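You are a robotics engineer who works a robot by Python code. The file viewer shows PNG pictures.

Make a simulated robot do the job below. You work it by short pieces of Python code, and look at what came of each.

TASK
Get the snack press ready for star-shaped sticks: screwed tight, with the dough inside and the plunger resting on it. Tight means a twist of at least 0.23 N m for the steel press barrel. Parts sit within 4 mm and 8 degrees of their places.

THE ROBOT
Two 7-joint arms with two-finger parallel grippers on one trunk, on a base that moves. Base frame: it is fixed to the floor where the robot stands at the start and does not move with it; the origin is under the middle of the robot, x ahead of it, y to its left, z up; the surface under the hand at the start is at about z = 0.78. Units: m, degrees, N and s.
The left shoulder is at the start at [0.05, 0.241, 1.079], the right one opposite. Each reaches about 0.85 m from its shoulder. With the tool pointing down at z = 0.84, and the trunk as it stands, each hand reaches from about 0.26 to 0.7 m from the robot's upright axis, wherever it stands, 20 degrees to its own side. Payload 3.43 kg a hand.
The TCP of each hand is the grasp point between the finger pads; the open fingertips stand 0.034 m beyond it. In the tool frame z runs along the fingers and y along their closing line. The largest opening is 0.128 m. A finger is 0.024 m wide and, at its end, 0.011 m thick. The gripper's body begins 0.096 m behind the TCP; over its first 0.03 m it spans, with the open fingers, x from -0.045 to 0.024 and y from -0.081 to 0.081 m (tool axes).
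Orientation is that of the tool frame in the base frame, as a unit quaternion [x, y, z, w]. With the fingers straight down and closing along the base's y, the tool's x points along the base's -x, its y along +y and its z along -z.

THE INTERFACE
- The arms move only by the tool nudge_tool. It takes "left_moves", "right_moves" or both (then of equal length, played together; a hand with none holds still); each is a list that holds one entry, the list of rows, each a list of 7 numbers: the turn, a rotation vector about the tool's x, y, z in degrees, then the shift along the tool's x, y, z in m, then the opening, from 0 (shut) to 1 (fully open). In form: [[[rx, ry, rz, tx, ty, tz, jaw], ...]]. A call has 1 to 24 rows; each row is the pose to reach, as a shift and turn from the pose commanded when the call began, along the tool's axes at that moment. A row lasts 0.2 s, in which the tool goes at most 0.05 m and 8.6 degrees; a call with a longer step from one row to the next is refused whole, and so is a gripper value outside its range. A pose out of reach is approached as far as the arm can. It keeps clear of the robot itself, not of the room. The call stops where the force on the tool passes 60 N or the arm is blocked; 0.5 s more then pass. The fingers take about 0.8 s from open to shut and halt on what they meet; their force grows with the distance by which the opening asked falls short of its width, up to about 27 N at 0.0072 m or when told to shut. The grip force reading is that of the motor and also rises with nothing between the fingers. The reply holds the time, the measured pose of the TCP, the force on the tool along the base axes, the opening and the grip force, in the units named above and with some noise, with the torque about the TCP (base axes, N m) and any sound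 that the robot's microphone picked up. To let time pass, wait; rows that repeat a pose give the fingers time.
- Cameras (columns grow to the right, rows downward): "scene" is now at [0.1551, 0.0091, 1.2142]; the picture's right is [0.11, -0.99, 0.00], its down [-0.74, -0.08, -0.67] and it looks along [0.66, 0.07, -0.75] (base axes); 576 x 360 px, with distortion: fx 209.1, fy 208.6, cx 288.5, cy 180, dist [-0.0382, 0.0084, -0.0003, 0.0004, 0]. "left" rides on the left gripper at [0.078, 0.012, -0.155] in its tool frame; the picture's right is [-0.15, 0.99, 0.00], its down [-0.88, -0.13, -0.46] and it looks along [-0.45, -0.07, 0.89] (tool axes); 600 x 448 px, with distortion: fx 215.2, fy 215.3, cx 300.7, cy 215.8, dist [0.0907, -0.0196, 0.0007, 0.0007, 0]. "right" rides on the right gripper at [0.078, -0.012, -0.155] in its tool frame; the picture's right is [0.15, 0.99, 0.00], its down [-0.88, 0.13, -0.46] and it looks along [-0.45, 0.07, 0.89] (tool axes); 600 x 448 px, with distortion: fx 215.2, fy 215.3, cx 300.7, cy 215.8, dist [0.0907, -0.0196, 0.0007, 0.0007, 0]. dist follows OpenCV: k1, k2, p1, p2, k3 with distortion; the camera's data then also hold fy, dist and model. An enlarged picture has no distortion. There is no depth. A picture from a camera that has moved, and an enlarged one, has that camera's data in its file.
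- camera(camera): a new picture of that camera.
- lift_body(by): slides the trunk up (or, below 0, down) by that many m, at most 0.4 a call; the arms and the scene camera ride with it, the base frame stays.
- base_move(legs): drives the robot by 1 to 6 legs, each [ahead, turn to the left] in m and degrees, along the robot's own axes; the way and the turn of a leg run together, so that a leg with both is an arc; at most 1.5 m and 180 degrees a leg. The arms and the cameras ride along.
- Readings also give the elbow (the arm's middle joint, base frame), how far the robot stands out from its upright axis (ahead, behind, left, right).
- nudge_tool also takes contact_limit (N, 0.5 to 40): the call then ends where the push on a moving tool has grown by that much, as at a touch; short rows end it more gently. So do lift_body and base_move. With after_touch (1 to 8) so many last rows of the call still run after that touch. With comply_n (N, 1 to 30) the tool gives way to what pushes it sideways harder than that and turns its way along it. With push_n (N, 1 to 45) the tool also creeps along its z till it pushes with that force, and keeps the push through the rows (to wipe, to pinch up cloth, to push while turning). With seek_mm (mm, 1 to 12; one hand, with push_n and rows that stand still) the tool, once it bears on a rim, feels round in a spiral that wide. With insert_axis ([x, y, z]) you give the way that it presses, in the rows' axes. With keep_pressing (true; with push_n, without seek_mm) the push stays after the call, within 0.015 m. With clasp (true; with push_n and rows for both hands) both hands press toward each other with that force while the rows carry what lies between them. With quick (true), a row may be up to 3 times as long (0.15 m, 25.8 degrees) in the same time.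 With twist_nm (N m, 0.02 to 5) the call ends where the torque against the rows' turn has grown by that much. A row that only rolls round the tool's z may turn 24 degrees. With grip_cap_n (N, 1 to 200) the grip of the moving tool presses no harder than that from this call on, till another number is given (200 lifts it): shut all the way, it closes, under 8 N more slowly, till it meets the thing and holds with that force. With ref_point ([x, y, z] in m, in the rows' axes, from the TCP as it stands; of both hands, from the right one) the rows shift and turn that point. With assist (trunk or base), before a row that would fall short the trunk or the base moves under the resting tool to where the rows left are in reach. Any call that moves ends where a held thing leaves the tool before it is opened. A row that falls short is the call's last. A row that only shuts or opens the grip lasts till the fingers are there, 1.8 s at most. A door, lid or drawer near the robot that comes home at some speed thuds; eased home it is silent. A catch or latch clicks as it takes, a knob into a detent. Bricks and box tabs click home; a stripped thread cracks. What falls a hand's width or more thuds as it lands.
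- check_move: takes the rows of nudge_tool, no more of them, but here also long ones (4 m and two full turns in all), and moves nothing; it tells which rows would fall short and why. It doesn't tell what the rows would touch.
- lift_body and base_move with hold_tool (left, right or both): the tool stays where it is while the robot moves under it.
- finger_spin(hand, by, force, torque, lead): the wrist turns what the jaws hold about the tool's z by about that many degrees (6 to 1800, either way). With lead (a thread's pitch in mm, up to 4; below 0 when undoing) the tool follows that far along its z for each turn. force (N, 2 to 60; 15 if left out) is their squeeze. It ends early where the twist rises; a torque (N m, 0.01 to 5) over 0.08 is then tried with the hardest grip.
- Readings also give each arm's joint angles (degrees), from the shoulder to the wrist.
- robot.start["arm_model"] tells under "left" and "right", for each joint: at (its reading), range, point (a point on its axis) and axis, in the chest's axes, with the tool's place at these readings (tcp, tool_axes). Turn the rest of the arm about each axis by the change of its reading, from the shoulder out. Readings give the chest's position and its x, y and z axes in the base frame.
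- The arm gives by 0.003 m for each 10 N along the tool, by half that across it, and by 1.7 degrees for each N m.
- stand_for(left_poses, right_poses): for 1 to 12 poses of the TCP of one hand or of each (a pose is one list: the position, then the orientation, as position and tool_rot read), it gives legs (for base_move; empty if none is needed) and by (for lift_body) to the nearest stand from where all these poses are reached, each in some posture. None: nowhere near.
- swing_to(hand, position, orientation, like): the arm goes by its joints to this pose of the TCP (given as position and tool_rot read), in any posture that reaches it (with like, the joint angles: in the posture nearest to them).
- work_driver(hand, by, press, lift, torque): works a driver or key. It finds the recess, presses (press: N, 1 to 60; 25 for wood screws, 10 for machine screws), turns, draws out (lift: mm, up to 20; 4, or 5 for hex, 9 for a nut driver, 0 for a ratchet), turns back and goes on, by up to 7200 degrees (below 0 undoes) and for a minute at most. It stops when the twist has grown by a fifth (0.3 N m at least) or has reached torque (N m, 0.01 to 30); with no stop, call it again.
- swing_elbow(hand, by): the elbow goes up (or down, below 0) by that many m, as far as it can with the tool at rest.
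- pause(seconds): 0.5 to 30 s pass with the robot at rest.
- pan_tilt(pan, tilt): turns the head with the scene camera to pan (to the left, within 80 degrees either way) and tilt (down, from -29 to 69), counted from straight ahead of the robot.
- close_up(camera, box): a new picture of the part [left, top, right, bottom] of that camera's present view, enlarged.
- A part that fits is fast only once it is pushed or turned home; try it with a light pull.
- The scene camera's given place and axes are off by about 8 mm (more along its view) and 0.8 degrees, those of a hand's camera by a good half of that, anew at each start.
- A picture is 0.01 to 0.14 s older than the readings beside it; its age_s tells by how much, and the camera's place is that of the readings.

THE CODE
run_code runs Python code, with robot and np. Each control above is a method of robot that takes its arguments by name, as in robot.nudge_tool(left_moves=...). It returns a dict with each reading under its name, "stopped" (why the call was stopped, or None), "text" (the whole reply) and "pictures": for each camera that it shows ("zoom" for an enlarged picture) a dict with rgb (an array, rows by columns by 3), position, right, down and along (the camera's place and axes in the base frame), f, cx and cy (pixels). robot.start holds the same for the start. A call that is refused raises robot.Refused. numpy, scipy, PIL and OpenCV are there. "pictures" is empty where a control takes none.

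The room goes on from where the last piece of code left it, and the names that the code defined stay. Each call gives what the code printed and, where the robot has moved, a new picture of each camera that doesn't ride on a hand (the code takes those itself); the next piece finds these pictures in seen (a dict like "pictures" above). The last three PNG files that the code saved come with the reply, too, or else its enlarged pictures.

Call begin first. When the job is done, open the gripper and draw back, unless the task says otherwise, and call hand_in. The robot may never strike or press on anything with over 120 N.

Request:
begin()

```text
The code runs in /workdir/runs/start0.
time: 0.0
left_position: [0.2997, 0.2199, 1.1348]
left_tool_rot: [0.0, 1.0, 0.0, 0.0]
left_wrist_force: [0.1, 0.7, 0.8]
left_torque: [0.0, -0.01, 0.02]
left_grip_width: 0.128
left_grip_force: 0.0
left_joint angles: [135.1, 50.4, -84.6, 109.4, -46.0, 115.2, -109.2]
left_elbow: [0.1971, 0.465, 1.2299]
right_position: [0.4367, -0.0584, 1.123]
right_tool_rot: [0.001, 1.0, 0.0, 0.0]
right_wrist_force: [-0.3, -0.1, -0.4]
right_torque: [0.02, -0.03, 0.01]
right_grip_width: 0.128
right_grip_force: 0.0
right_joint angles: [130.1, 15.2, -96.6, 74.1, 126.5, -104.3, 61.3]
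right_elbow: [0.2843, -0.3005, 1.2718]
trunk travel left (down, up): [-0.25, 0.151]
robot x, y, heading: [-0.0019, -0.0024, 0.3]
stands out: [0.483, 0.28, 0.53, 0.368]
chest position: [-0.0002, -0.0009, 1.0785]
chest axes: [[1.0, 0.0, 0.0], [0.0, 1.0, 0.0], [0.0, 0.0, 1.0]]
head pan, tilt: [6.1, 48.2]
at 0 s; pictures: scene
```

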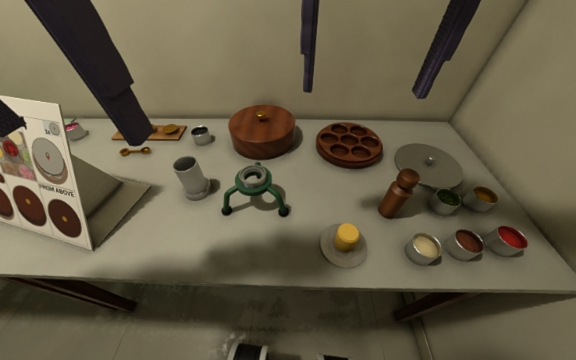

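```python
import numpy as np, PIL.Image as I
print(robot.start.keys())
print(robot.start['arm_model'])
for b in ([160,120,320,220],[0,85,160,260],[60,105,220,205]):
    r=robot.close_up(camera='scene',box=b)
    print(r['pictures']['zoom']['rgb'].shape)
print(r['text'])
```

```text
dict_keys(['stopped', 'text', 'time', 'left_position', 'left_tool_rot', 'left_wrist_force', 'left_torque', 'left_grip_width', 'left_grip_force', 'left_joint angles', 'left_elbow', 'right_position', 'right_tool_rot', 'right_wrist_force', 'right_torque', 'right_grip_width', 'right_grip_force', 'right_joint angles', 'right_elbow', 'trunk travel left (down, up)', 'robot x, y, heading', 'stands out', 'chest position', 'chest axes', 'head pan, tilt', 'pictures', 'arm_model'])
{'left': {'at': [135.12, 50.38, -84.56, 109.37, -45.98, 115.16, -109.2], 'range': [[-66.0, 170.0], [-23.0, 147.0], [-147.0, 147.0], [2.0, 144.0], [-164.0, 164.0], [-115.0, 115.0], [-172.0, 172.0]], 'point': [[0.05, 0.1768, 0.0], [0.05, 0.2412, 0.0], [0.0918, 0.3128, 0.042], [0.199, 0.4672, 0.1523], [0.2392, 0.3955, 0.2058], [0.3, 0.2212, 0.2926], [0.3, 0.2212, 0.2376]], 'axis': [[0.0, -1.0, 0.0], [-0.7086, 0.0, 0.7056], [-0.45, -0.7702, -0.4519], [0.7569, -0.0604, -0.6507], [-0.2978, 0.8544, -0.4258], [0.9443, 0.3291, -0.0001], [-0.0001, 0.0007, 1.0]], 'slides': [False, False, False, False, False, False, False], 'tcp': [0.3, 0.2211, 0.0566], 'tool_axes': [[-1.0, -0.0003, -0.0001], [-0.0003, 1.0, -0.0007], [0.0001, -0.0007, -1.0]]}, 'right': {'at': [130.13, 15.22, -96.6, 74.06, 126.48, -104.34, 61.3], 'range': [[-66.0, 170.0], [-23.0, 147.0], [-147.0, 147.0], [2.0, 144.0], [-164.0, 164.0], [-115.0, 115.0], [-172.0, 172.0]], 'point': [[0.05, -0.1767, 0.0], [0.05, -0.2411, 0.0], [0.1186, -0.2656, 0.0578], [0.2842, -0.3033, 0.1944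], [0.3416, -0.2321, 0.2297], [0.4365, -0.0588, 0.2803], [0.4365, -0.0587, 0.2253]], 'axis': [[0.0, -1.0, 0.0], [0.6445, 0.0, -0.7646], [0.7378, -0.2624, 0.6219], [-0.6172, 0.1109, 0.779], [0.4655, 0.8496, 0.2478], [0.877, -0.4805, 0.0], [0.0001, 0.0001, -1.0]], 'slides': [False, False, False, False, False, False, False], 'tcp': [0.4365, -0.0587, 0.0443], 'tool_axes': [[-1.0, 0.0003, -0.0001], [0.0003, 1.0, 0.0001], [0.0001, 0.0001, -1.0]]}}
(358, 576, 3)
(358, 576, 3)
(358, 576, 3)
3.41 times; it has an f, cx and cy of its own
at 0 s; pictures: 002_zoom.png, 003_zoom.png, 004_zoom.png
```

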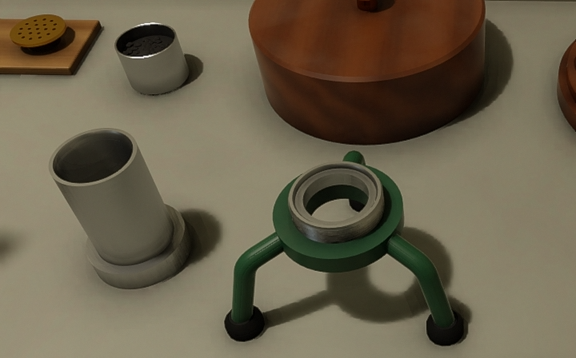

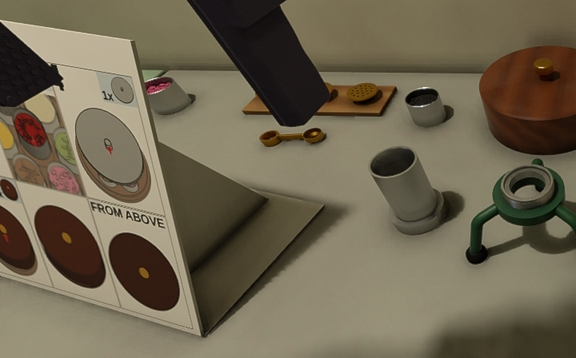

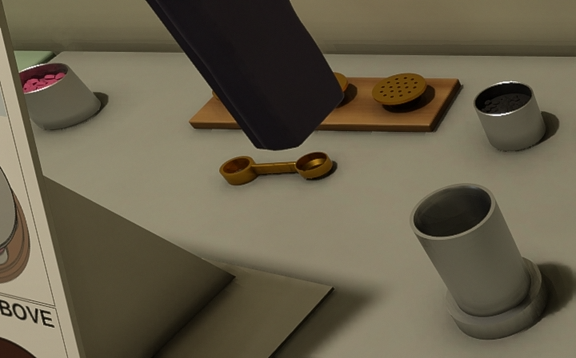

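```python
r=robot.close_up(camera='scene',box=[300,160,450,280])
for c in ('left','right'):
    r=robot.camera(camera=c)
    p=r['pictures'][c]
    print({k:v for k,v in p.items() if k!='rgb'})
    I.fromarray(p['rgb']).save(c+'.png')
I.fromarray(robot.close_up(camera='scene',box=[300,160,450,280])['pictures']['zoom']['rgb']).save('z.png')
print({k:v for k,v in robot.start['pictures']['scene'].items() if k!='rgb'})
```

```text
{'position': array([0.2225, 0.2316, 1.2916]), 'right': array([1.444e-01, 9.896e-01, 8.000e-04]), 'down': array([ 0.8809, -0.1289,  0.4553]), 'along': array([ 0.4508, -0.065 , -0.8903]), 'f': 215.2, 'cx': 300.7, 'cy': 215.8, 'fy': 215.3, 'dist': array([ 0.0907, -0.0196,  0.0007,  0.0007,  0.    ]), 'model': 'radial', 'age_s': 0.032}
{'position': array([ 0.3595, -0.0707,  1.2793]), 'right': array([-1.456e-01,  9.894e-01, -1.000e-04]), 'down': array([0.8809, 0.1297, 0.4552]), 'along': array([ 0.4504,  0.0662, -0.8904]), 'f': 215.2, 'cx': 300.7, 'cy': 215.8, 'fy': 215.3, 'dist': array([ 0.0907, -0.0196,  0.0007,  0.0007,  0.    ]), 'model': 'radial', 'age_s': 0.036}
{'position': array([0.1551, 0.0091, 1.2142]), 'right': array([ 0.107 , -0.9943,  0.    ]), 'down': array([-0.7412, -0.0798, -0.6665]), 'along': array([ 0.6627,  0.0713, -0.7455]), 'f': 209.1, 'cx': 288.5, 'cy': 180.0, 'fy': 208.6, 'dist': array([-0.0382,  0.0084, -0.0003,  0.0004,  0.    ]), 'model': 'radial', 'age_s': 0.034}
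at 0 s; pictures: left.png, right.png, z.png
```

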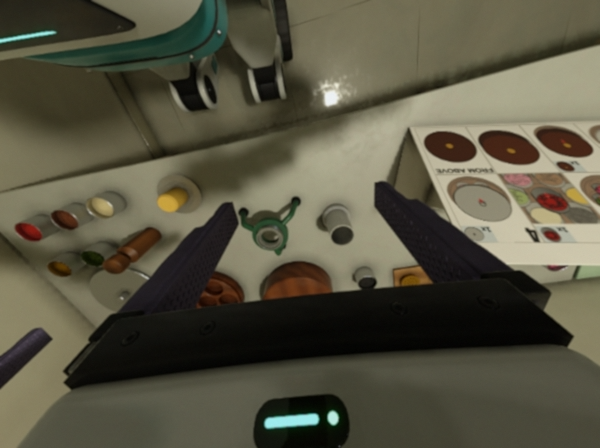

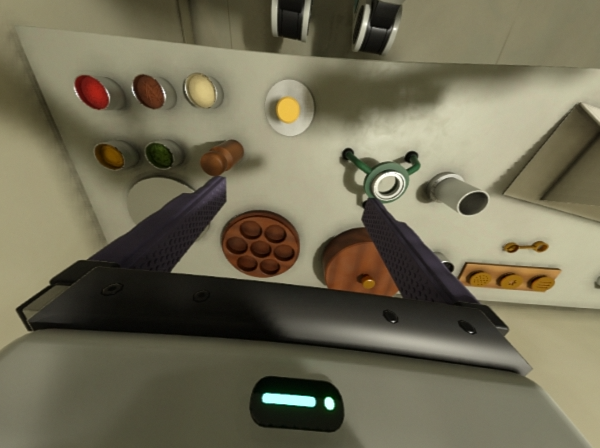

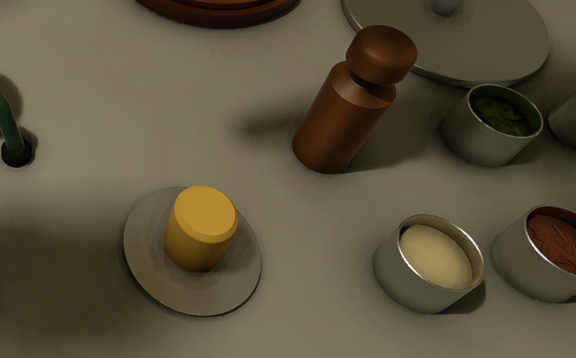

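```python
for b in ([460,235,570,305],[335,135,435,215],[415,160,505,230]):
    r=robot.close_up(camera='right',box=b)
    p=r['pictures']['zoom']
    print({k:v for k,v in p.items() if k!='rgb'})
```

```text
{'position': array([ 0.3595, -0.0707,  1.2793]), 'right': array([-1.456e-01,  9.894e-01, -1.000e-04]), 'down': array([0.8809, 0.1297, 0.4552]), 'along': array([ 0.4504,  0.0662, -0.8904]), 'f': 1344.0, 'cx': -944.9, 'cy': -95.6, 'age_s': 0.036}
{'position': array([ 0.3595, -0.0707,  1.2793]), 'right': array([-1.456e-01,  9.894e-01, -1.000e-04]), 'down': array([0.8809, 0.1297, 0.4552]), 'along': array([ 0.4504,  0.0662, -0.8904]), 'f': 1218.1, 'cx': -164.1, 'cy': 451.1, 'age_s': 0.036}
{'position': array([ 0.3595, -0.0707,  1.2793]), 'right': array([-1.456e-01,  9.894e-01, -1.000e-04]), 'down': array([0.8809, 0.1297, 0.4552]), 'along': array([ 0.4504,  0.0662, -0.8904]), 'f': 1412.4, 'cx': -695.8, 'cy': 356.1, 'age_s': 0.036}
at 0 s; pictures: 009_zoom.png, 010_zoom.png, 011_zoom.png
```

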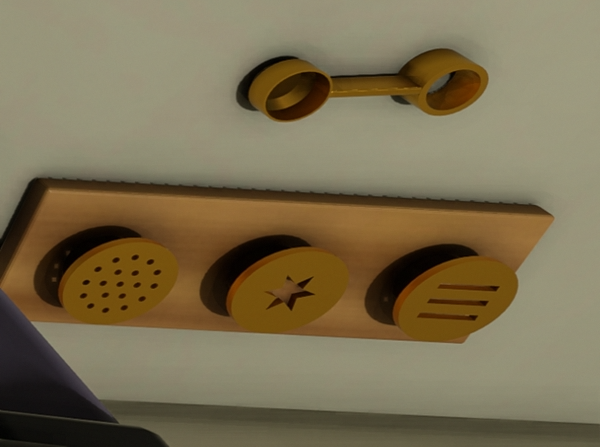

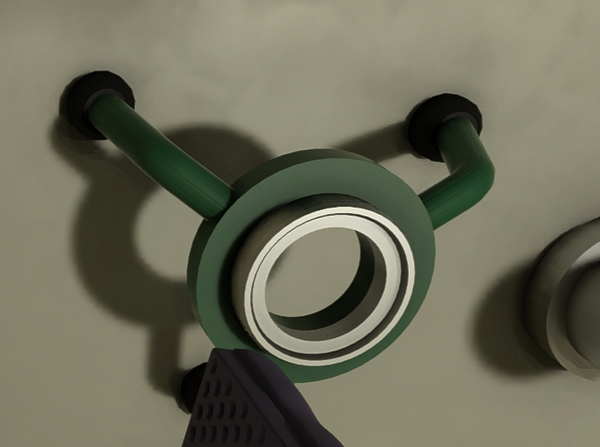

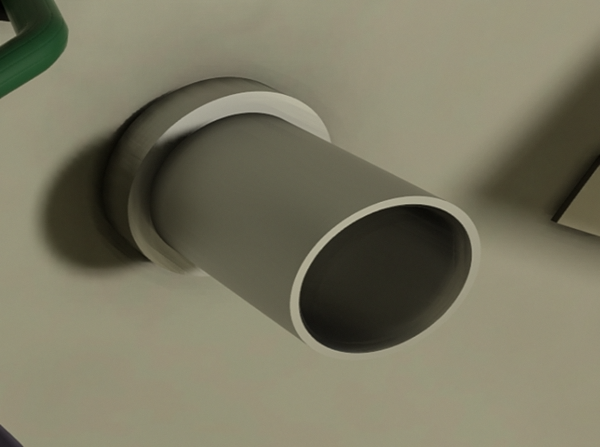

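```python
import cv2, time
from scipy.spatial.transform import Rotation as R
from scipy.optimize import least_squares
np.set_printoptions(precision=4,suppress=True,linewidth=160)
def ray(p,u,v):
    fx=p['f']; fy=p.get('fy',fx)
    if 'dist' in p and p['dist'] is not None:
        K=np.array([[fx,0,p['cx']],[0,fy,p['cy']],[0,0,1.]])
        x,y=cv2.undistortPointsIter(np.array([[[u,v]]],float),K,np.array(p['dist'],float),None,None,(3,50,1e-9))[0,0]
    else: x,y=(u-p['cx'])/fx,(v-p['cy'])/fy
    d=np.array(p['right'])*x+np.array(p['down'])*y+np.array(p['along'])
    return np.array(p['position']),d/np.linalg.norm(d)
def atz(p,u,v,z):
    o,d=ray(p,u,v); return o+d*(z-o[2])/d[2]
def tri(*obs):
    A=np.zeros((3,3));b=np.zeros(3);rs=[]
    for p,u,v in obs:
        o,d=ray(p,u,v);M=np.eye(3)-np.outer(d,d);A+=M;b+=M@o;rs.append((o,M))
    X=np.linalg.solve(A,b)
    return X,[round(float(np.linalg.norm(M@(X-o))),4) for o,M in rs]
def proj(p,X):
    X=np.atleast_2d(X)-np.array(p['position'])
    c=np.stack([X@np.array(p['right']),X@np.array(p['down']),X@np.array(p['along'])],1)
    x=c[:,0]/c[:,2];y=c[:,1]/c[:,2]
    if 'dist' in p and p['dist'] is not None:
        k1,k2,p1,p2,k3=p['dist'];r2=x*x+y*y;f=1+k1*r2+k2*r2**2+k3*r2**3
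        x,y=x*f+2*p1*x*y+p2*(r2+2*x*x),y*f+p1*(r2+2*y*y)+2*p2*x*y
    return np.stack([p['f']*x+p['cx'],p.get('fy',p['f'])*y+p['cy']],1)
S0=robot.start['pictures']['scene']
L0=robot.camera(camera='left')['pictures']['left']
R0=robot.camera(camera='right')['pictures']['right']
for n,s,l,r_ in [('neck',(253.5,174),(269,237),(388.5,184)),('barrel',(185,163),(342.5,235),(473,203)),('dough',(348,231),(167,203),(287,109.5)),('plunger',(408,176),(114,265),(209,163))]:
    print(n,tri((S0,*s),(L0,*l),(R0,*r_)))
print('star',atz(R0,511,281,0.80))
print('card top',atz(L0,436,240,1.0), tri((S0,59,103),(L0,436,245)))
print('feet',atz(R0,348,154,0.785),atz(R0,413,157,0.785))
```

```text
neck (array([0.4745, 0.1215, 0.8698]), [0.0033, 0.0047, 0.0025])
barrel (array([0.4874, 0.2886, 0.8773]), [0.0048, 0.0057, 0.0017])
dough (array([ 0.3738, -0.0924,  0.8331]), [0.0052, 0.0051, 0.0021])
plunger (array([ 0.4746, -0.2109,  0.9016]), [0.005, 0.0043, 0.0036])
star [0.7159 0.5632 0.8   ]
card top [0.4426 0.4131 1.    ] (array([0.3955, 0.3695, 1.0716]), [0.0003, 0.0003])
feet [0.4412 0.0477 0.785 ] [0.429  0.1901 0.785 ]
at 0 s; pictures: none, as the robot has not moved
```

```python
r=robot.pan_tilt(pan=45,tilt=40)
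S1=robot.camera(camera='scene')['pictures']['scene']
I.fromarray(S1['rgb']).resize((1152,720),I.LANCZOS).save('s1.png')
r=robot.pan_tilt(pan=45,tilt=69)
S2=robot.camera(camera='scene')['pictures']['scene']
I.fromarray(S2['rgb']).resize((1152,720),I.LANCZOS).save('s2.png')
r=robot.pan_tilt(pan=0,tilt=69)
for u,v in [(0,276),(300,286),(574,290),(100,119),(440,122)]: print(atz(S0,u,v,0.78))
```

```text
[0.2163 0.6072 0.78  ]
[ 0.2702 -0.0008  0.78  ]
[ 0.3136 -0.533   0.78  ]
[0.7817 0.8212 0.78  ]
[ 0.8977 -0.4909  0.78  ]
at 4 s; pictures: scene, s1.png, s2.png
```

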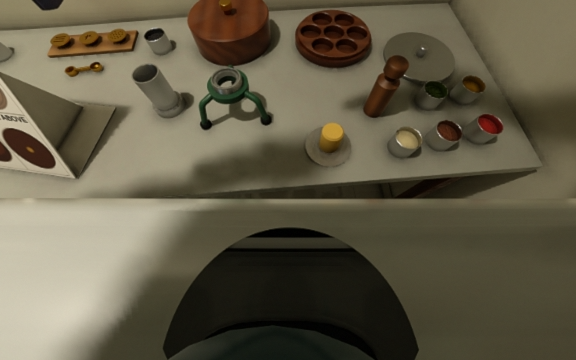

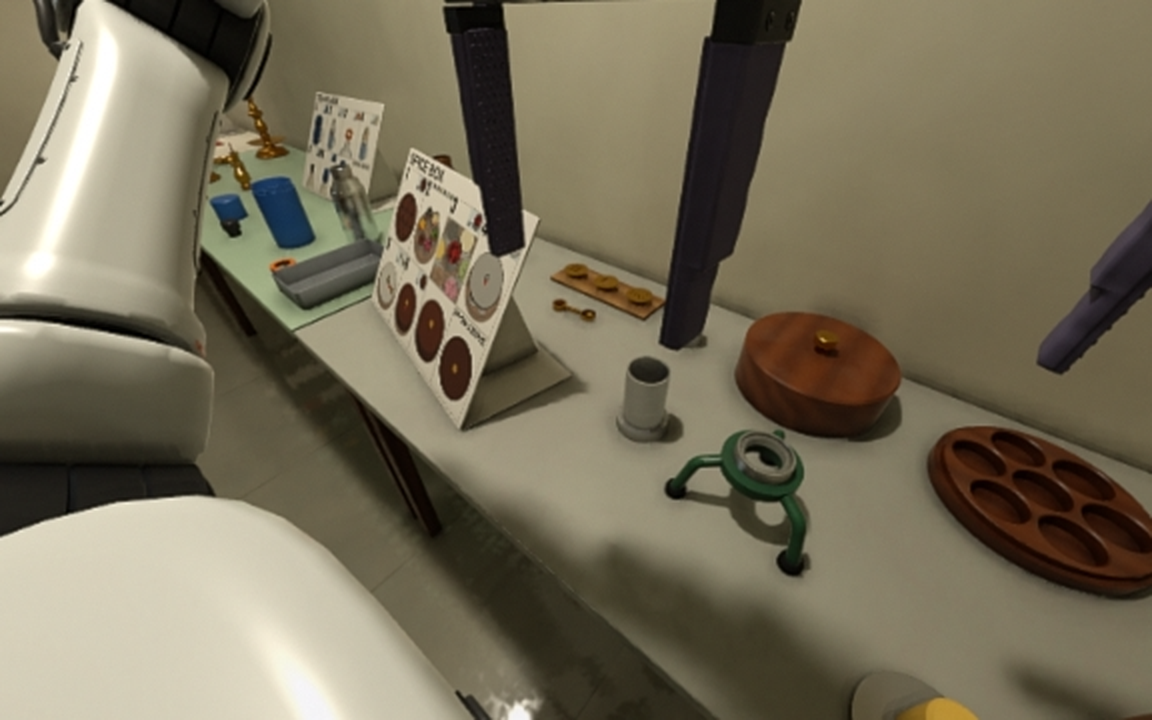

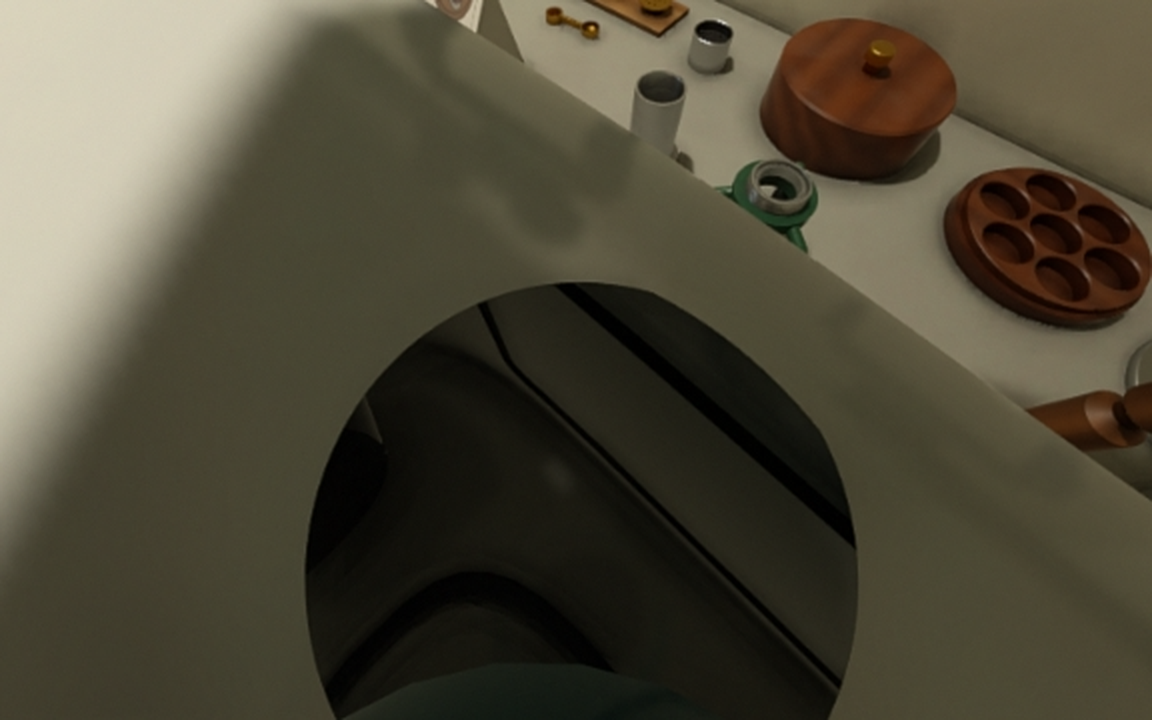

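```python
ST={}
def upd(r):
    for k,v in r.items():
        if k not in('pictures',): ST[k]=v
    return r
upd(robot.pause(seconds=0.5))
JAW={'left':1.0,'right':1.0}
def pose(h): return np.array(ST[h+'_position'],float),R.from_quat(ST[h+'_tool_rot'])
def Rdown(yaw=0,tilt=0):
    # yaw about base z; tilt>0: fingers point outward (along yawed +x)
    return R.from_euler('z',yaw,degrees=True)*R.from_euler('y',-tilt,degrees=True)*R.from_quat([0,1,0,0])
def mkrows(h,P,Q,jaw,step=0.03,astep=7,n=None):
    p0,q0=pose(h)
    d=q0.inv().apply(np.array(P)-p0); rv=(q0.inv()*Q).as_rotvec(degrees=True)
    if n is None: n=max(1,int(np.ceil(max(np.linalg.norm(d)/step,np.linalg.norm(rv)/astep))))
    return [[*(rv*(i+1)/n).tolist(),*(d*(i+1)/n).tolist(),float(jaw)] for i in range(n)]
def brief(h):
    p,q=pose(h)
    print(h,'p',p,'eul',(q*R.from_quat([0,1,0,0]).inv()).as_euler('ZYX',degrees=True).round(1),'F',ST[h+'_wrist_force'],'T',ST[h+'_torque'],'w',ST[h+'_grip_width'],'gf',ST[h+'_grip_force'],'elb',ST[h+'_elbow'],'J',ST[h+'_joint angles'],'stop',ST['stopped'])
def go(h,P=None,Q=None,jaw=None,step=0.03,astep=7,quiet=False,**kw):
    p0,q0=pose(h)
    if P is None:P=p0
    if Q is None:Q=q0
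    if jaw is not None: JAW[h]=jaw
    while True:
        rows=mkrows(h,P,Q,JAW[h],step,astep)
        last=len(rows)<=24
        r=upd(robot.nudge_tool(**{h+'_moves':[rows[:24]]},**kw))
        if r['stopped'] or last: break
    if not quiet or r['stopped']: brief(h)
    if r['stopped']: print(r['text'])
    return r
def chk(h,P,Q):
    rows=mkrows(h,P,Q,JAW[h],n=8)
    return robot.check_move(**{h+'_moves':[rows]})['text']
def pic(c): return robot.camera(camera=c)['pictures'][c]
def zoom(c,box): return robot.close_up(camera=c,box=[int(round(b)) for b in box])['pictures']['zoom']
def save(p,n,s=1):
    im=I.fromarray(p['rgb'] if isinstance(p,dict) else p)
    if s!=1: im=im.resize((int(im.width*s),int(im.height*s)),I.LANCZOS)
    im.save(n+'.png')
print(Rdown(0,30).apply([0,0,1]))
for yaw,t in [(0,0),(30,0),(30,30),(45,45)]:
    print(yaw,t,robot.stand_for(left_poses=[[0.716,0.563,0.83,*Rdown(yaw,t).as_quat().tolist()]])['text'])
    print(yaw,t,'R',robot.stand_for(right_poses=[[0.716,0.563,0.83,*Rdown(yaw,t).as_quat().tolist()]])['text'])
```

```text
[ 0.5    0.    -0.866]
0 0 legs: [[0.0, 76.0], [0.3092, 0.0], [0.0, -91.0]]
by: 0.0
0 0 R legs: [[0.0, 76.0], [0.3092, 0.0], [0.0, 14.0]]
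by: -0.1
30 0 legs: [[0.0, 76.0], [0.3092, 0.0], [0.0, -91.0]]
by: 0.0
30 0 R legs: [[0.0, 76.0], [0.3092, 0.0], [0.0, 14.0]]
by: -0.1
30 30 legs: [[0.0, 45.0], [0.1061, 0.0], [0.0, -60.0]]
by: 0.0
30 30 R legs: [[0.0, 81.9], [0.5303, 0.0], [0.0, -66.9]]
by: 0.0
45 45 legs: [[0.0, 63.4], [0.1677, 0.0], [0.0, -63.4]]
by: 0.0
45 45 R legs: [[0.0, 80.5], [0.4562, 0.0], [0.0, -65.5]]
by: 0.0
at 5 s; pictures: scene
```

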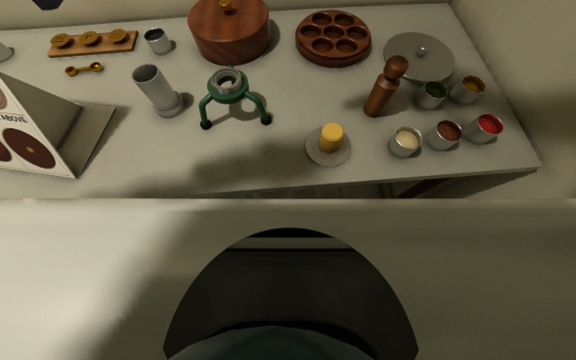

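```python
robot.pan_tilt(pan=15,tilt=45)
go('right',[0.38,-0.24,1.123],Rdown(0))
go('left',[0.45,0.13,1.10],Rdown(0))
go('left',[0.46,0.12,0.97],Rdown(0))
V={}
def view(h,name,X=None,half=45):
    upd(robot.pause(seconds=0.5))
    p=pic(h); p['tcp']=pose(h); p['hand']=h; V[name]=p
    return p
def zat(h,p,X,half=45,name=None):
    u,v=proj(p,X)[0]
    hv=half*448/600
    u=np.clip(u,half,600-half); v=np.clip(v,hv,448-hv)
    z=zoom(h,[u-half,v-hv,u+half,v+hv]); z['tcp']=p['tcp']; z['hand']=h
    if name: V[name]=z
    return z
NECK=np.array([0.4745,0.1215,0.865]); BAR=np.array([0.4874,0.2886,0.877])
p=view('left','a'); save(p,'a',1.5)
save(zat('left',p,NECK,45,'a_n'),'a_n',1.5)
save(zat('left',p,BAR-[0,0,0.04],70,'a_b'),'a_b',1.5)
```

```text
right p [ 0.3805 -0.2421  1.122 ] eul [-0.1 -0.1  0.1] F [-0.4, 0.5, 0.3] T [0.0, -0.01, 0.04] w 0.128 gf 0.1 elb [0.2042, -0.4558, 1.2439] J [138.1, 47.3, -100.7, 97.5, 126.2, -110.0, 53.6] stop None
left p [0.4513 0.1295 1.1   ] eul [0.  0.2 0. ] F [0.2, 0.1, 0.0] T [0.01, -0.02, 0.01] w 0.128 gf 0.0 elb [0.2774, 0.3612, 1.2506] J [127.3, 26.4, -97.2, 80.9, -58.0, 104.7, -123.4] stop None
left p [0.4597 0.1227 0.9711] eul [0. 0. 0.] F [0.2, -0.3, 0.3] T [0.01, 0.0, 0.05] w 0.128 gf 0.0 elb [0.3011, 0.3784, 1.2034] J [117.7, 29.5, -104.0, 94.0, -66.1, 88.9, -118.6] stop None
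at 11 s; pictures: scene, a.png, a_n.png, a_b.png
```

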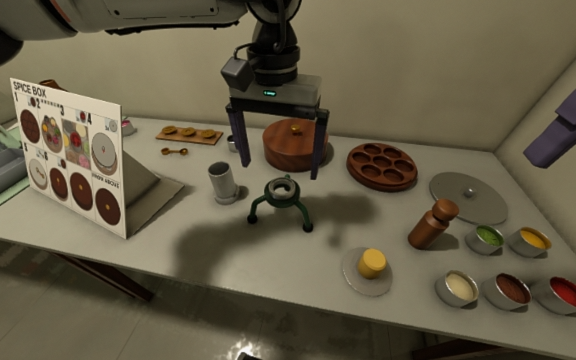

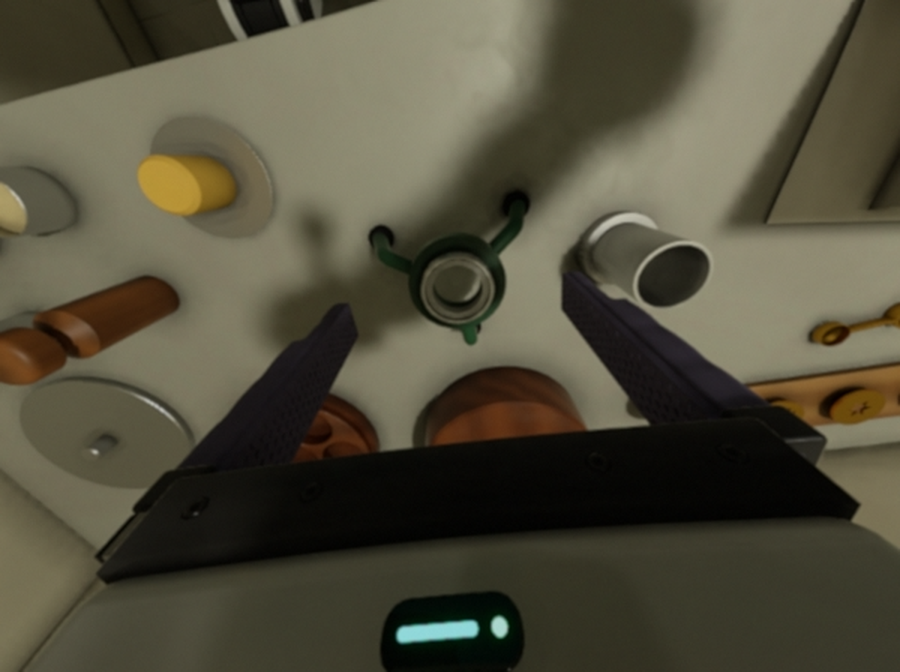

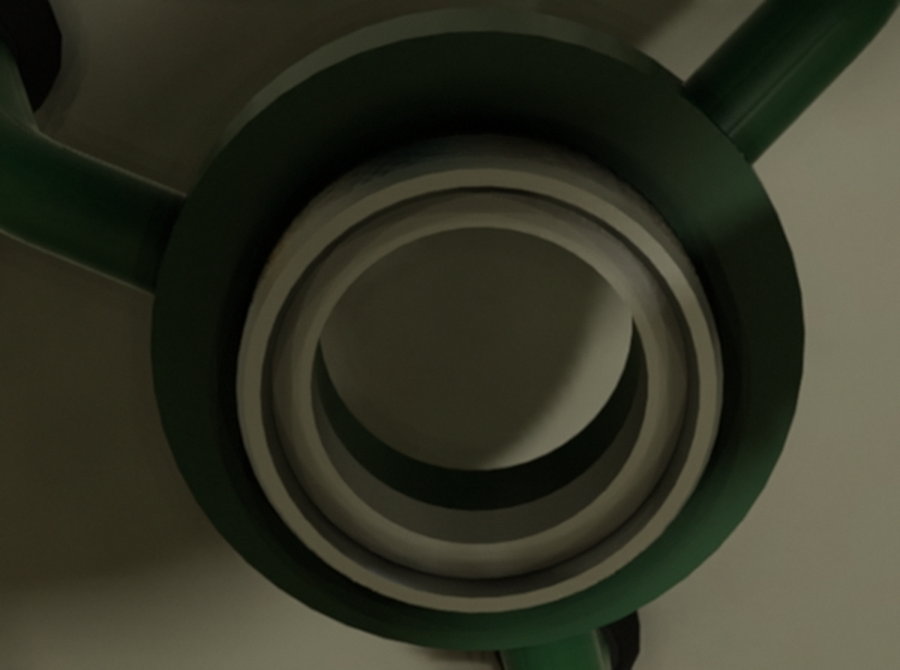

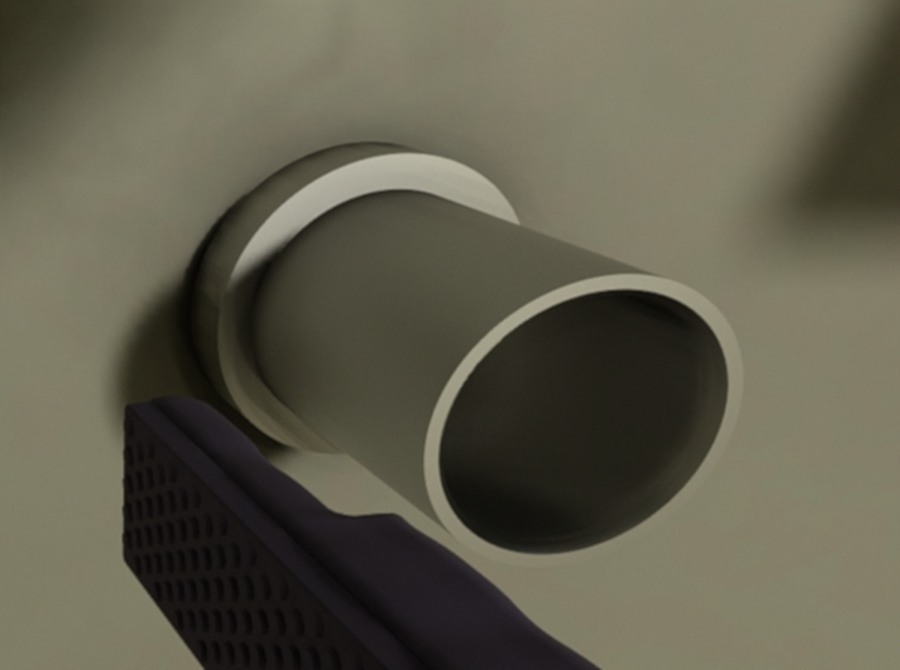

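```python
for nm,P,yaw,t in [('b',[0.47,0.12,0.95],-40,0),('c',[0.47,0.12,0.95],60,0),('d',[0.47,0.12,0.95],120,0),('e',[0.47,0.12,0.95],180,0)]:
    Q=Rdown(yaw,t)
    go('left',P,Q)
    p=view('left',nm)
    z=zat('left',p,NECK,50,nm+'_n'); zb=zat('left',p,BAR,55,nm+'_b')
im=np.vstack([np.hstack([V[n+s]['rgb'][:440,:590] for n in 'bcde']) for s in('_n','_b')])
save(im,'m',0.75)
```

```text
left p [0.4698 0.1196 0.9491] eul [-39.9  -0.1   0. ] F [0.0, 0.0, 0.7] T [0.0, 0.0, -0.01] w 0.128 gf 0.0 elb [0.3091, 0.3769, 1.1804] J [112.2, 29.3, -100.8, 93.3, -71.0, 89.2, -157.8] stop None
left p [0.4705 0.1194 0.9499] eul [59.9 -0.3 -0. ] F [0.3, 0.1, -0.1] T [0.02, 0.0, 0.0] w 0.128 gf 0.0 elb [0.3014, 0.3657, 1.2145] J [119.8, 27.2, -111.3, 92.9, -64.1, 82.9, -61.0] stop None
left p [0.469  0.1204 0.9511] eul [120.2   0.    0. ] F [-0.5, 0.0, -0.6] T [-0.03, -0.01, -0.01] w 0.128 gf 0.1 elb [0.2906, 0.3526, 1.2401] J [125.8, 25.0, -119.6, 93.1, -57.9, 77.6, -3.9] stop None
left p [0.4705 0.1202 0.9505] eul [179.9   0.    0.1] F [0.9, -0.5, 0.3] T [0.03, 0.01, 0.0] w 0.128 gf 0.0 elb [0.2771, 0.341, 1.2592] J [130.4, 21.9, -126.6, 92.7, -52.1, 73.3, 52.6] stop None
at 23 s; pictures: scene, m.png
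```

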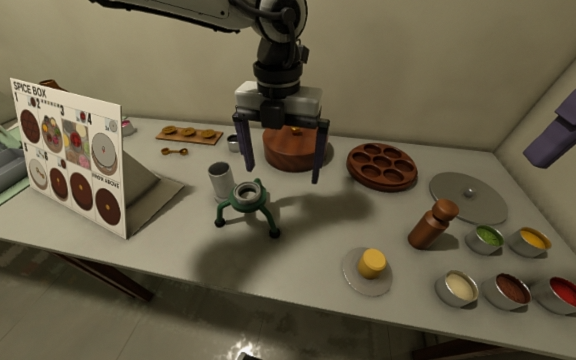

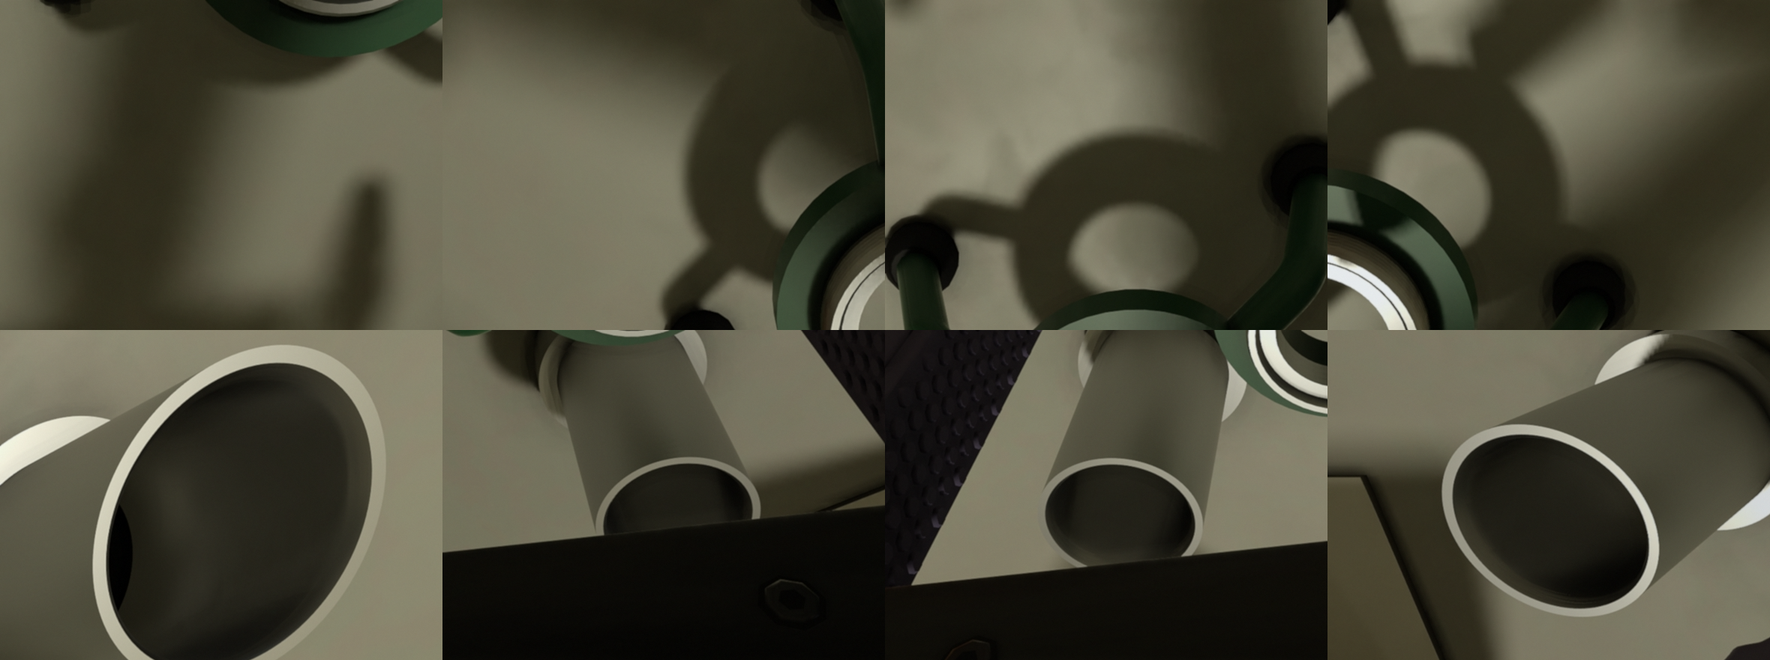

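```python
print(ST['text'])
im=np.vstack([np.hstack([V[n]['rgb'] for n in 'ab']),np.hstack([V[n]['rgb'] for n in 'ce'])])
save(im,'m',1.3)
z=zoom('scene',[190,130,330,250]); save(z,'z',1.5)
```

```text
time: 23.0
left_position: [0.4704, 0.1202, 0.9506]
left_tool_rot: [1.0, 0.0, -0.001, 0.002]
left_wrist_force: [0.4, 0.2, 0.3]
left_mean force: [-0.01, 0.57, 0.65]
left_torque: [0.01, -0.03, 0.01]
left_grip_width: 0.128
left_grip_force: 0.1
left_joint angles: [130.4, 21.9, -126.6, 92.7, -52.0, 73.2, 52.7]
left_elbow: [0.2771, 0.341, 1.2592]
right_position: [0.3803, -0.2419, 1.1221]
right_tool_rot: [0.001, 1.0, 0.0, 0.0]
right_wrist_force: [-0.6, 0.5, 1.0]
right_mean force: [-0.14, -0.25, -0.07]
right_torque: [-0.01, 0.0, 0.05]
right_grip_width: 0.128
right_grip_force: 0.1
right_joint angles: [138.1, 47.1, -100.7, 97.3, 126.2, -110.1, 53.7]
right_elbow: [0.2004, -0.4556, 1.2417]
trunk travel left (down, up): [-0.25, 0.151]
robot x, y, heading: [-0.0019, -0.0024, 0.3]
stands out: [0.571, 0.28, 0.413, 0.522]
chest position: [0.0008, -0.0002, 1.0785]
chest axes: [[1.0, 0.0, 0.0], [0.0, 1.0, 0.0], [0.0, 0.0, 1.0]]
head pan, tilt: [15.1, 45.0]
at 23 s; pictures: m.png, z.png
```

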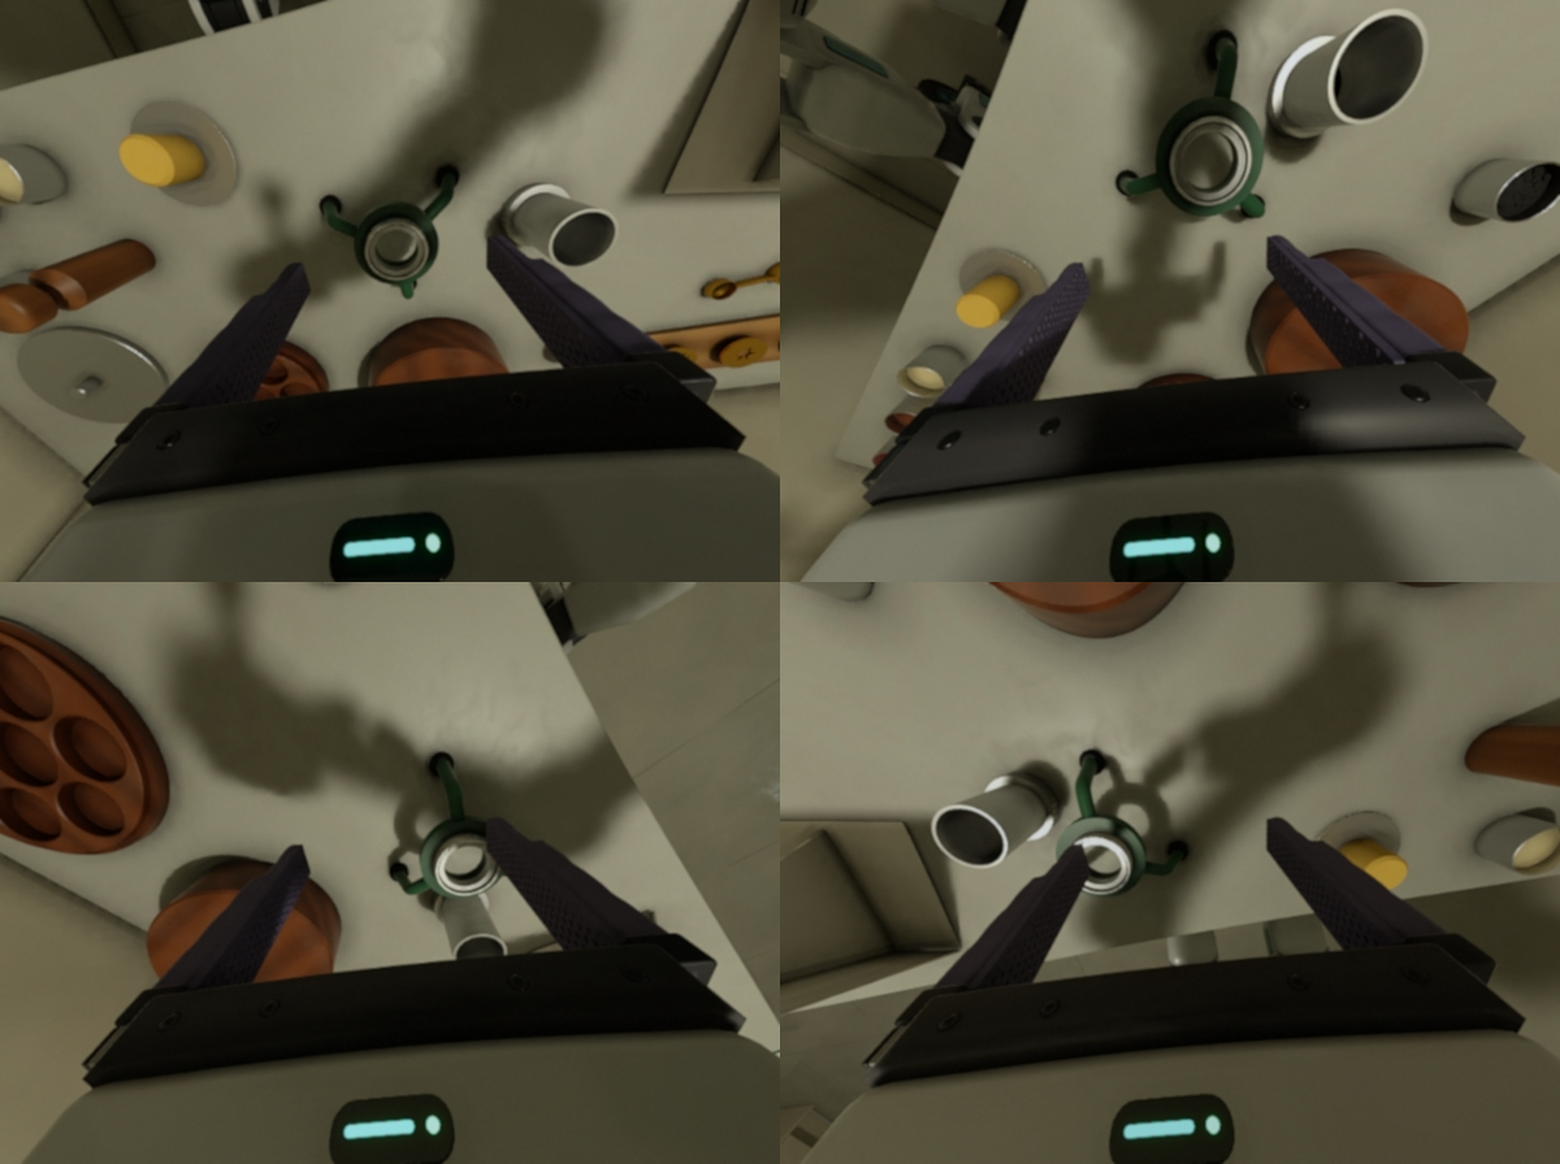

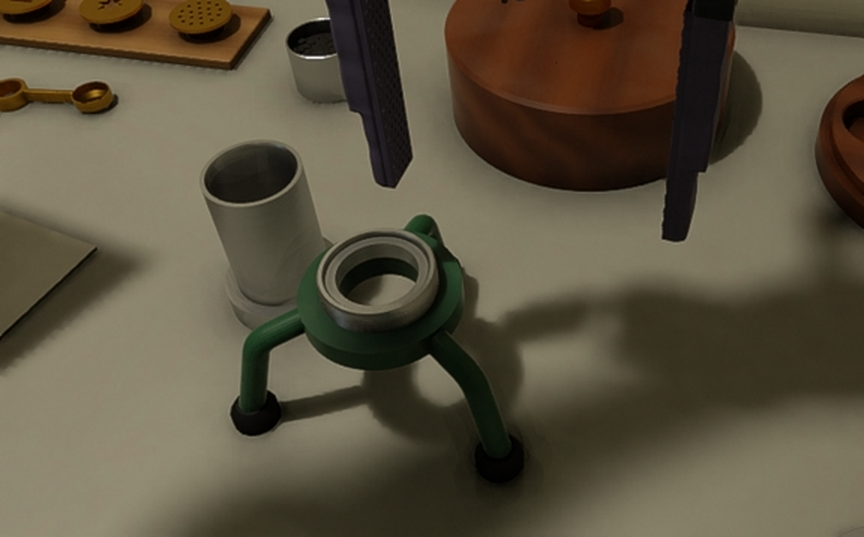

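```python
s=1.3
X,e=tri((V['b'],(1210-780)/s,160/s),(V['c'],466/s,(866-582)/s),(V['e'],(1102-780)/s,(864-582)/s))
print(X,e)
print('old',atz(V['a'],393/s,250/s,X[2]))
for nm,pts in [('a',[(330,205),(449,176)]),('b',[(1127-780,182),(1223-780,45),(1250-780,205)])]:
    print(nm,[atz(V[nm],u/s,v/s,0.787) for u,v in pts])
print('barrel',atz(V['a'],584/s,236/s,0.877),atz(V['b'],(1380-780)/s,67/s,0.877),atz(V['e'],(970-780)/s,(834-582)/s,0.877))
NECK=X
```

```text
[0.4455 0.1841 0.8932] [0.0019, 0.0038, 0.0022]
old [0.4707 0.1217 0.8932]
a [array([0.4442, 0.0506, 0.787 ]), array([0.4327, 0.1914, 0.787 ])]
b [array([0.4119, 0.1127, 0.787 ]), array([0.4076, 0.2553, 0.787 ]), array([0.5288, 0.1841, 0.787 ])]
barrel [0.4894 0.2907 0.877 ] [0.4925 0.2893 0.877 ] [0.4836 0.2889 0.877 ]
at 23 s; pictures: none, as the robot has not moved
```

```python
NECK=np.array([0.442,0.184,0.88]); BAR=np.array([0.488,0.289,0.88])
names=[]
for nm,P,yaw,t in [('f',[0.44,0.16,0.98],180,0),('g',[0.44,0.17,0.98],120,0),('h',[0.47,0.19,0.98],60,0),('i',[0.46,0.19,0.98],0,0),('j',[0.46,0.17,0.98],-40,0),('k',[0.46,0.19,0.98],20,25)]:
    Q=Rdown(yaw,t)
    go('left',P,Q)
    p=view('left',nm); names.append(nm)
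    z=zat('left',p,NECK,50,nm+'_n'); zb=zat('left',p,BAR,55,nm+'_b')
def mosaic(ims,nc,name,s=1,w=600,h=448):
    T=[]
    for a in ims:
        a=a['rgb'] if isinstance(a,dict) else a
        t=np.zeros((h,w,3),np.uint8); t[:min(h,a.shape[0]),:min(w,a.shape[1])]=a[:h,:w]; T.append(t)
    while len(T)%nc: T.append(np.zeros((h,w,3),np.uint8))
    save(np.vstack([np.hstack(T[i:i+nc]) for i in range(0,len(T),nc)]),name,s)
mosaic([V[n+'_n'] for n in names],3,'m1'); mosaic([V[n+'_b'] for n in names],3,'m2')
```

```text
left p [0.4396 0.1602 0.9786] eul [180.    0.1  -0.2] F [0.0, 0.0, 0.5] T [-0.01, 0.04, 0.0] w 0.128 gf 0.1 elb [0.2463, 0.3819, 1.2716] J [137.0, 30.1, -127.0, 100.7, -52.2, 76.6, 52.7] stop None
left p [0.4396 0.1705 0.9808] eul [119.7   0.   -0.2] F [-0.2, 0.1, -0.2] T [0.0, -0.02, 0.02] w 0.128 gf 0.1 elb [0.257, 0.408, 1.2395] J [129.9, 35.7, -116.9, 100.9, -59.3, 83.5, -4.4] stop None
left p [0.4713 0.1893 0.9804] eul [59.8 -0.1 -0.3] F [-0.2, 0.1, -0.4] T [-0.04, 0.01, 0.0] w 0.128 gf 0.1 elb [0.2708, 0.4165, 1.2099] J [122.5, 37.8, -110.1, 94.4, -64.9, 88.9, -68.1] stop None
left p [0.4589 0.1901 0.9792] eul [-0.3  0.2 -0. ] F [-0.4, -0.9, 0.1] T [-0.03, -0.01, -0.02] w 0.128 gf 0.1 elb [0.2734, 0.4265, 1.1968] J [118.3, 39.9, -103.7, 97.0, -68.0, 92.5, -125.4] stop None
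left p [0.4602 0.1698 0.9804] eul [-40.   -0.2   0.2] F [-0.1, 0.1, 0.1] T [0.0, -0.01, -0.03] w 0.128 gf 0.0 elb [0.2864, 0.4115, 1.1849] J [115.4, 37.2, -99.2, 95.9, -69.5, 94.3, -162.1] stop None
left p [0.4617 0.1908 0.9794] eul [ 19.8 -25.   -0.4] F [-0.4, -0.6, 0.0] T [-0.01, 0.02, -0.02] w 0.128 gf 0.2 elb [0.2535, 0.4337, 1.21] J [124.3, 42.4, -106.3, 118.4, -89.6, 85.9, -87.0] stop None
at 37 s; pictures: scene, m1.png, m2.png
```

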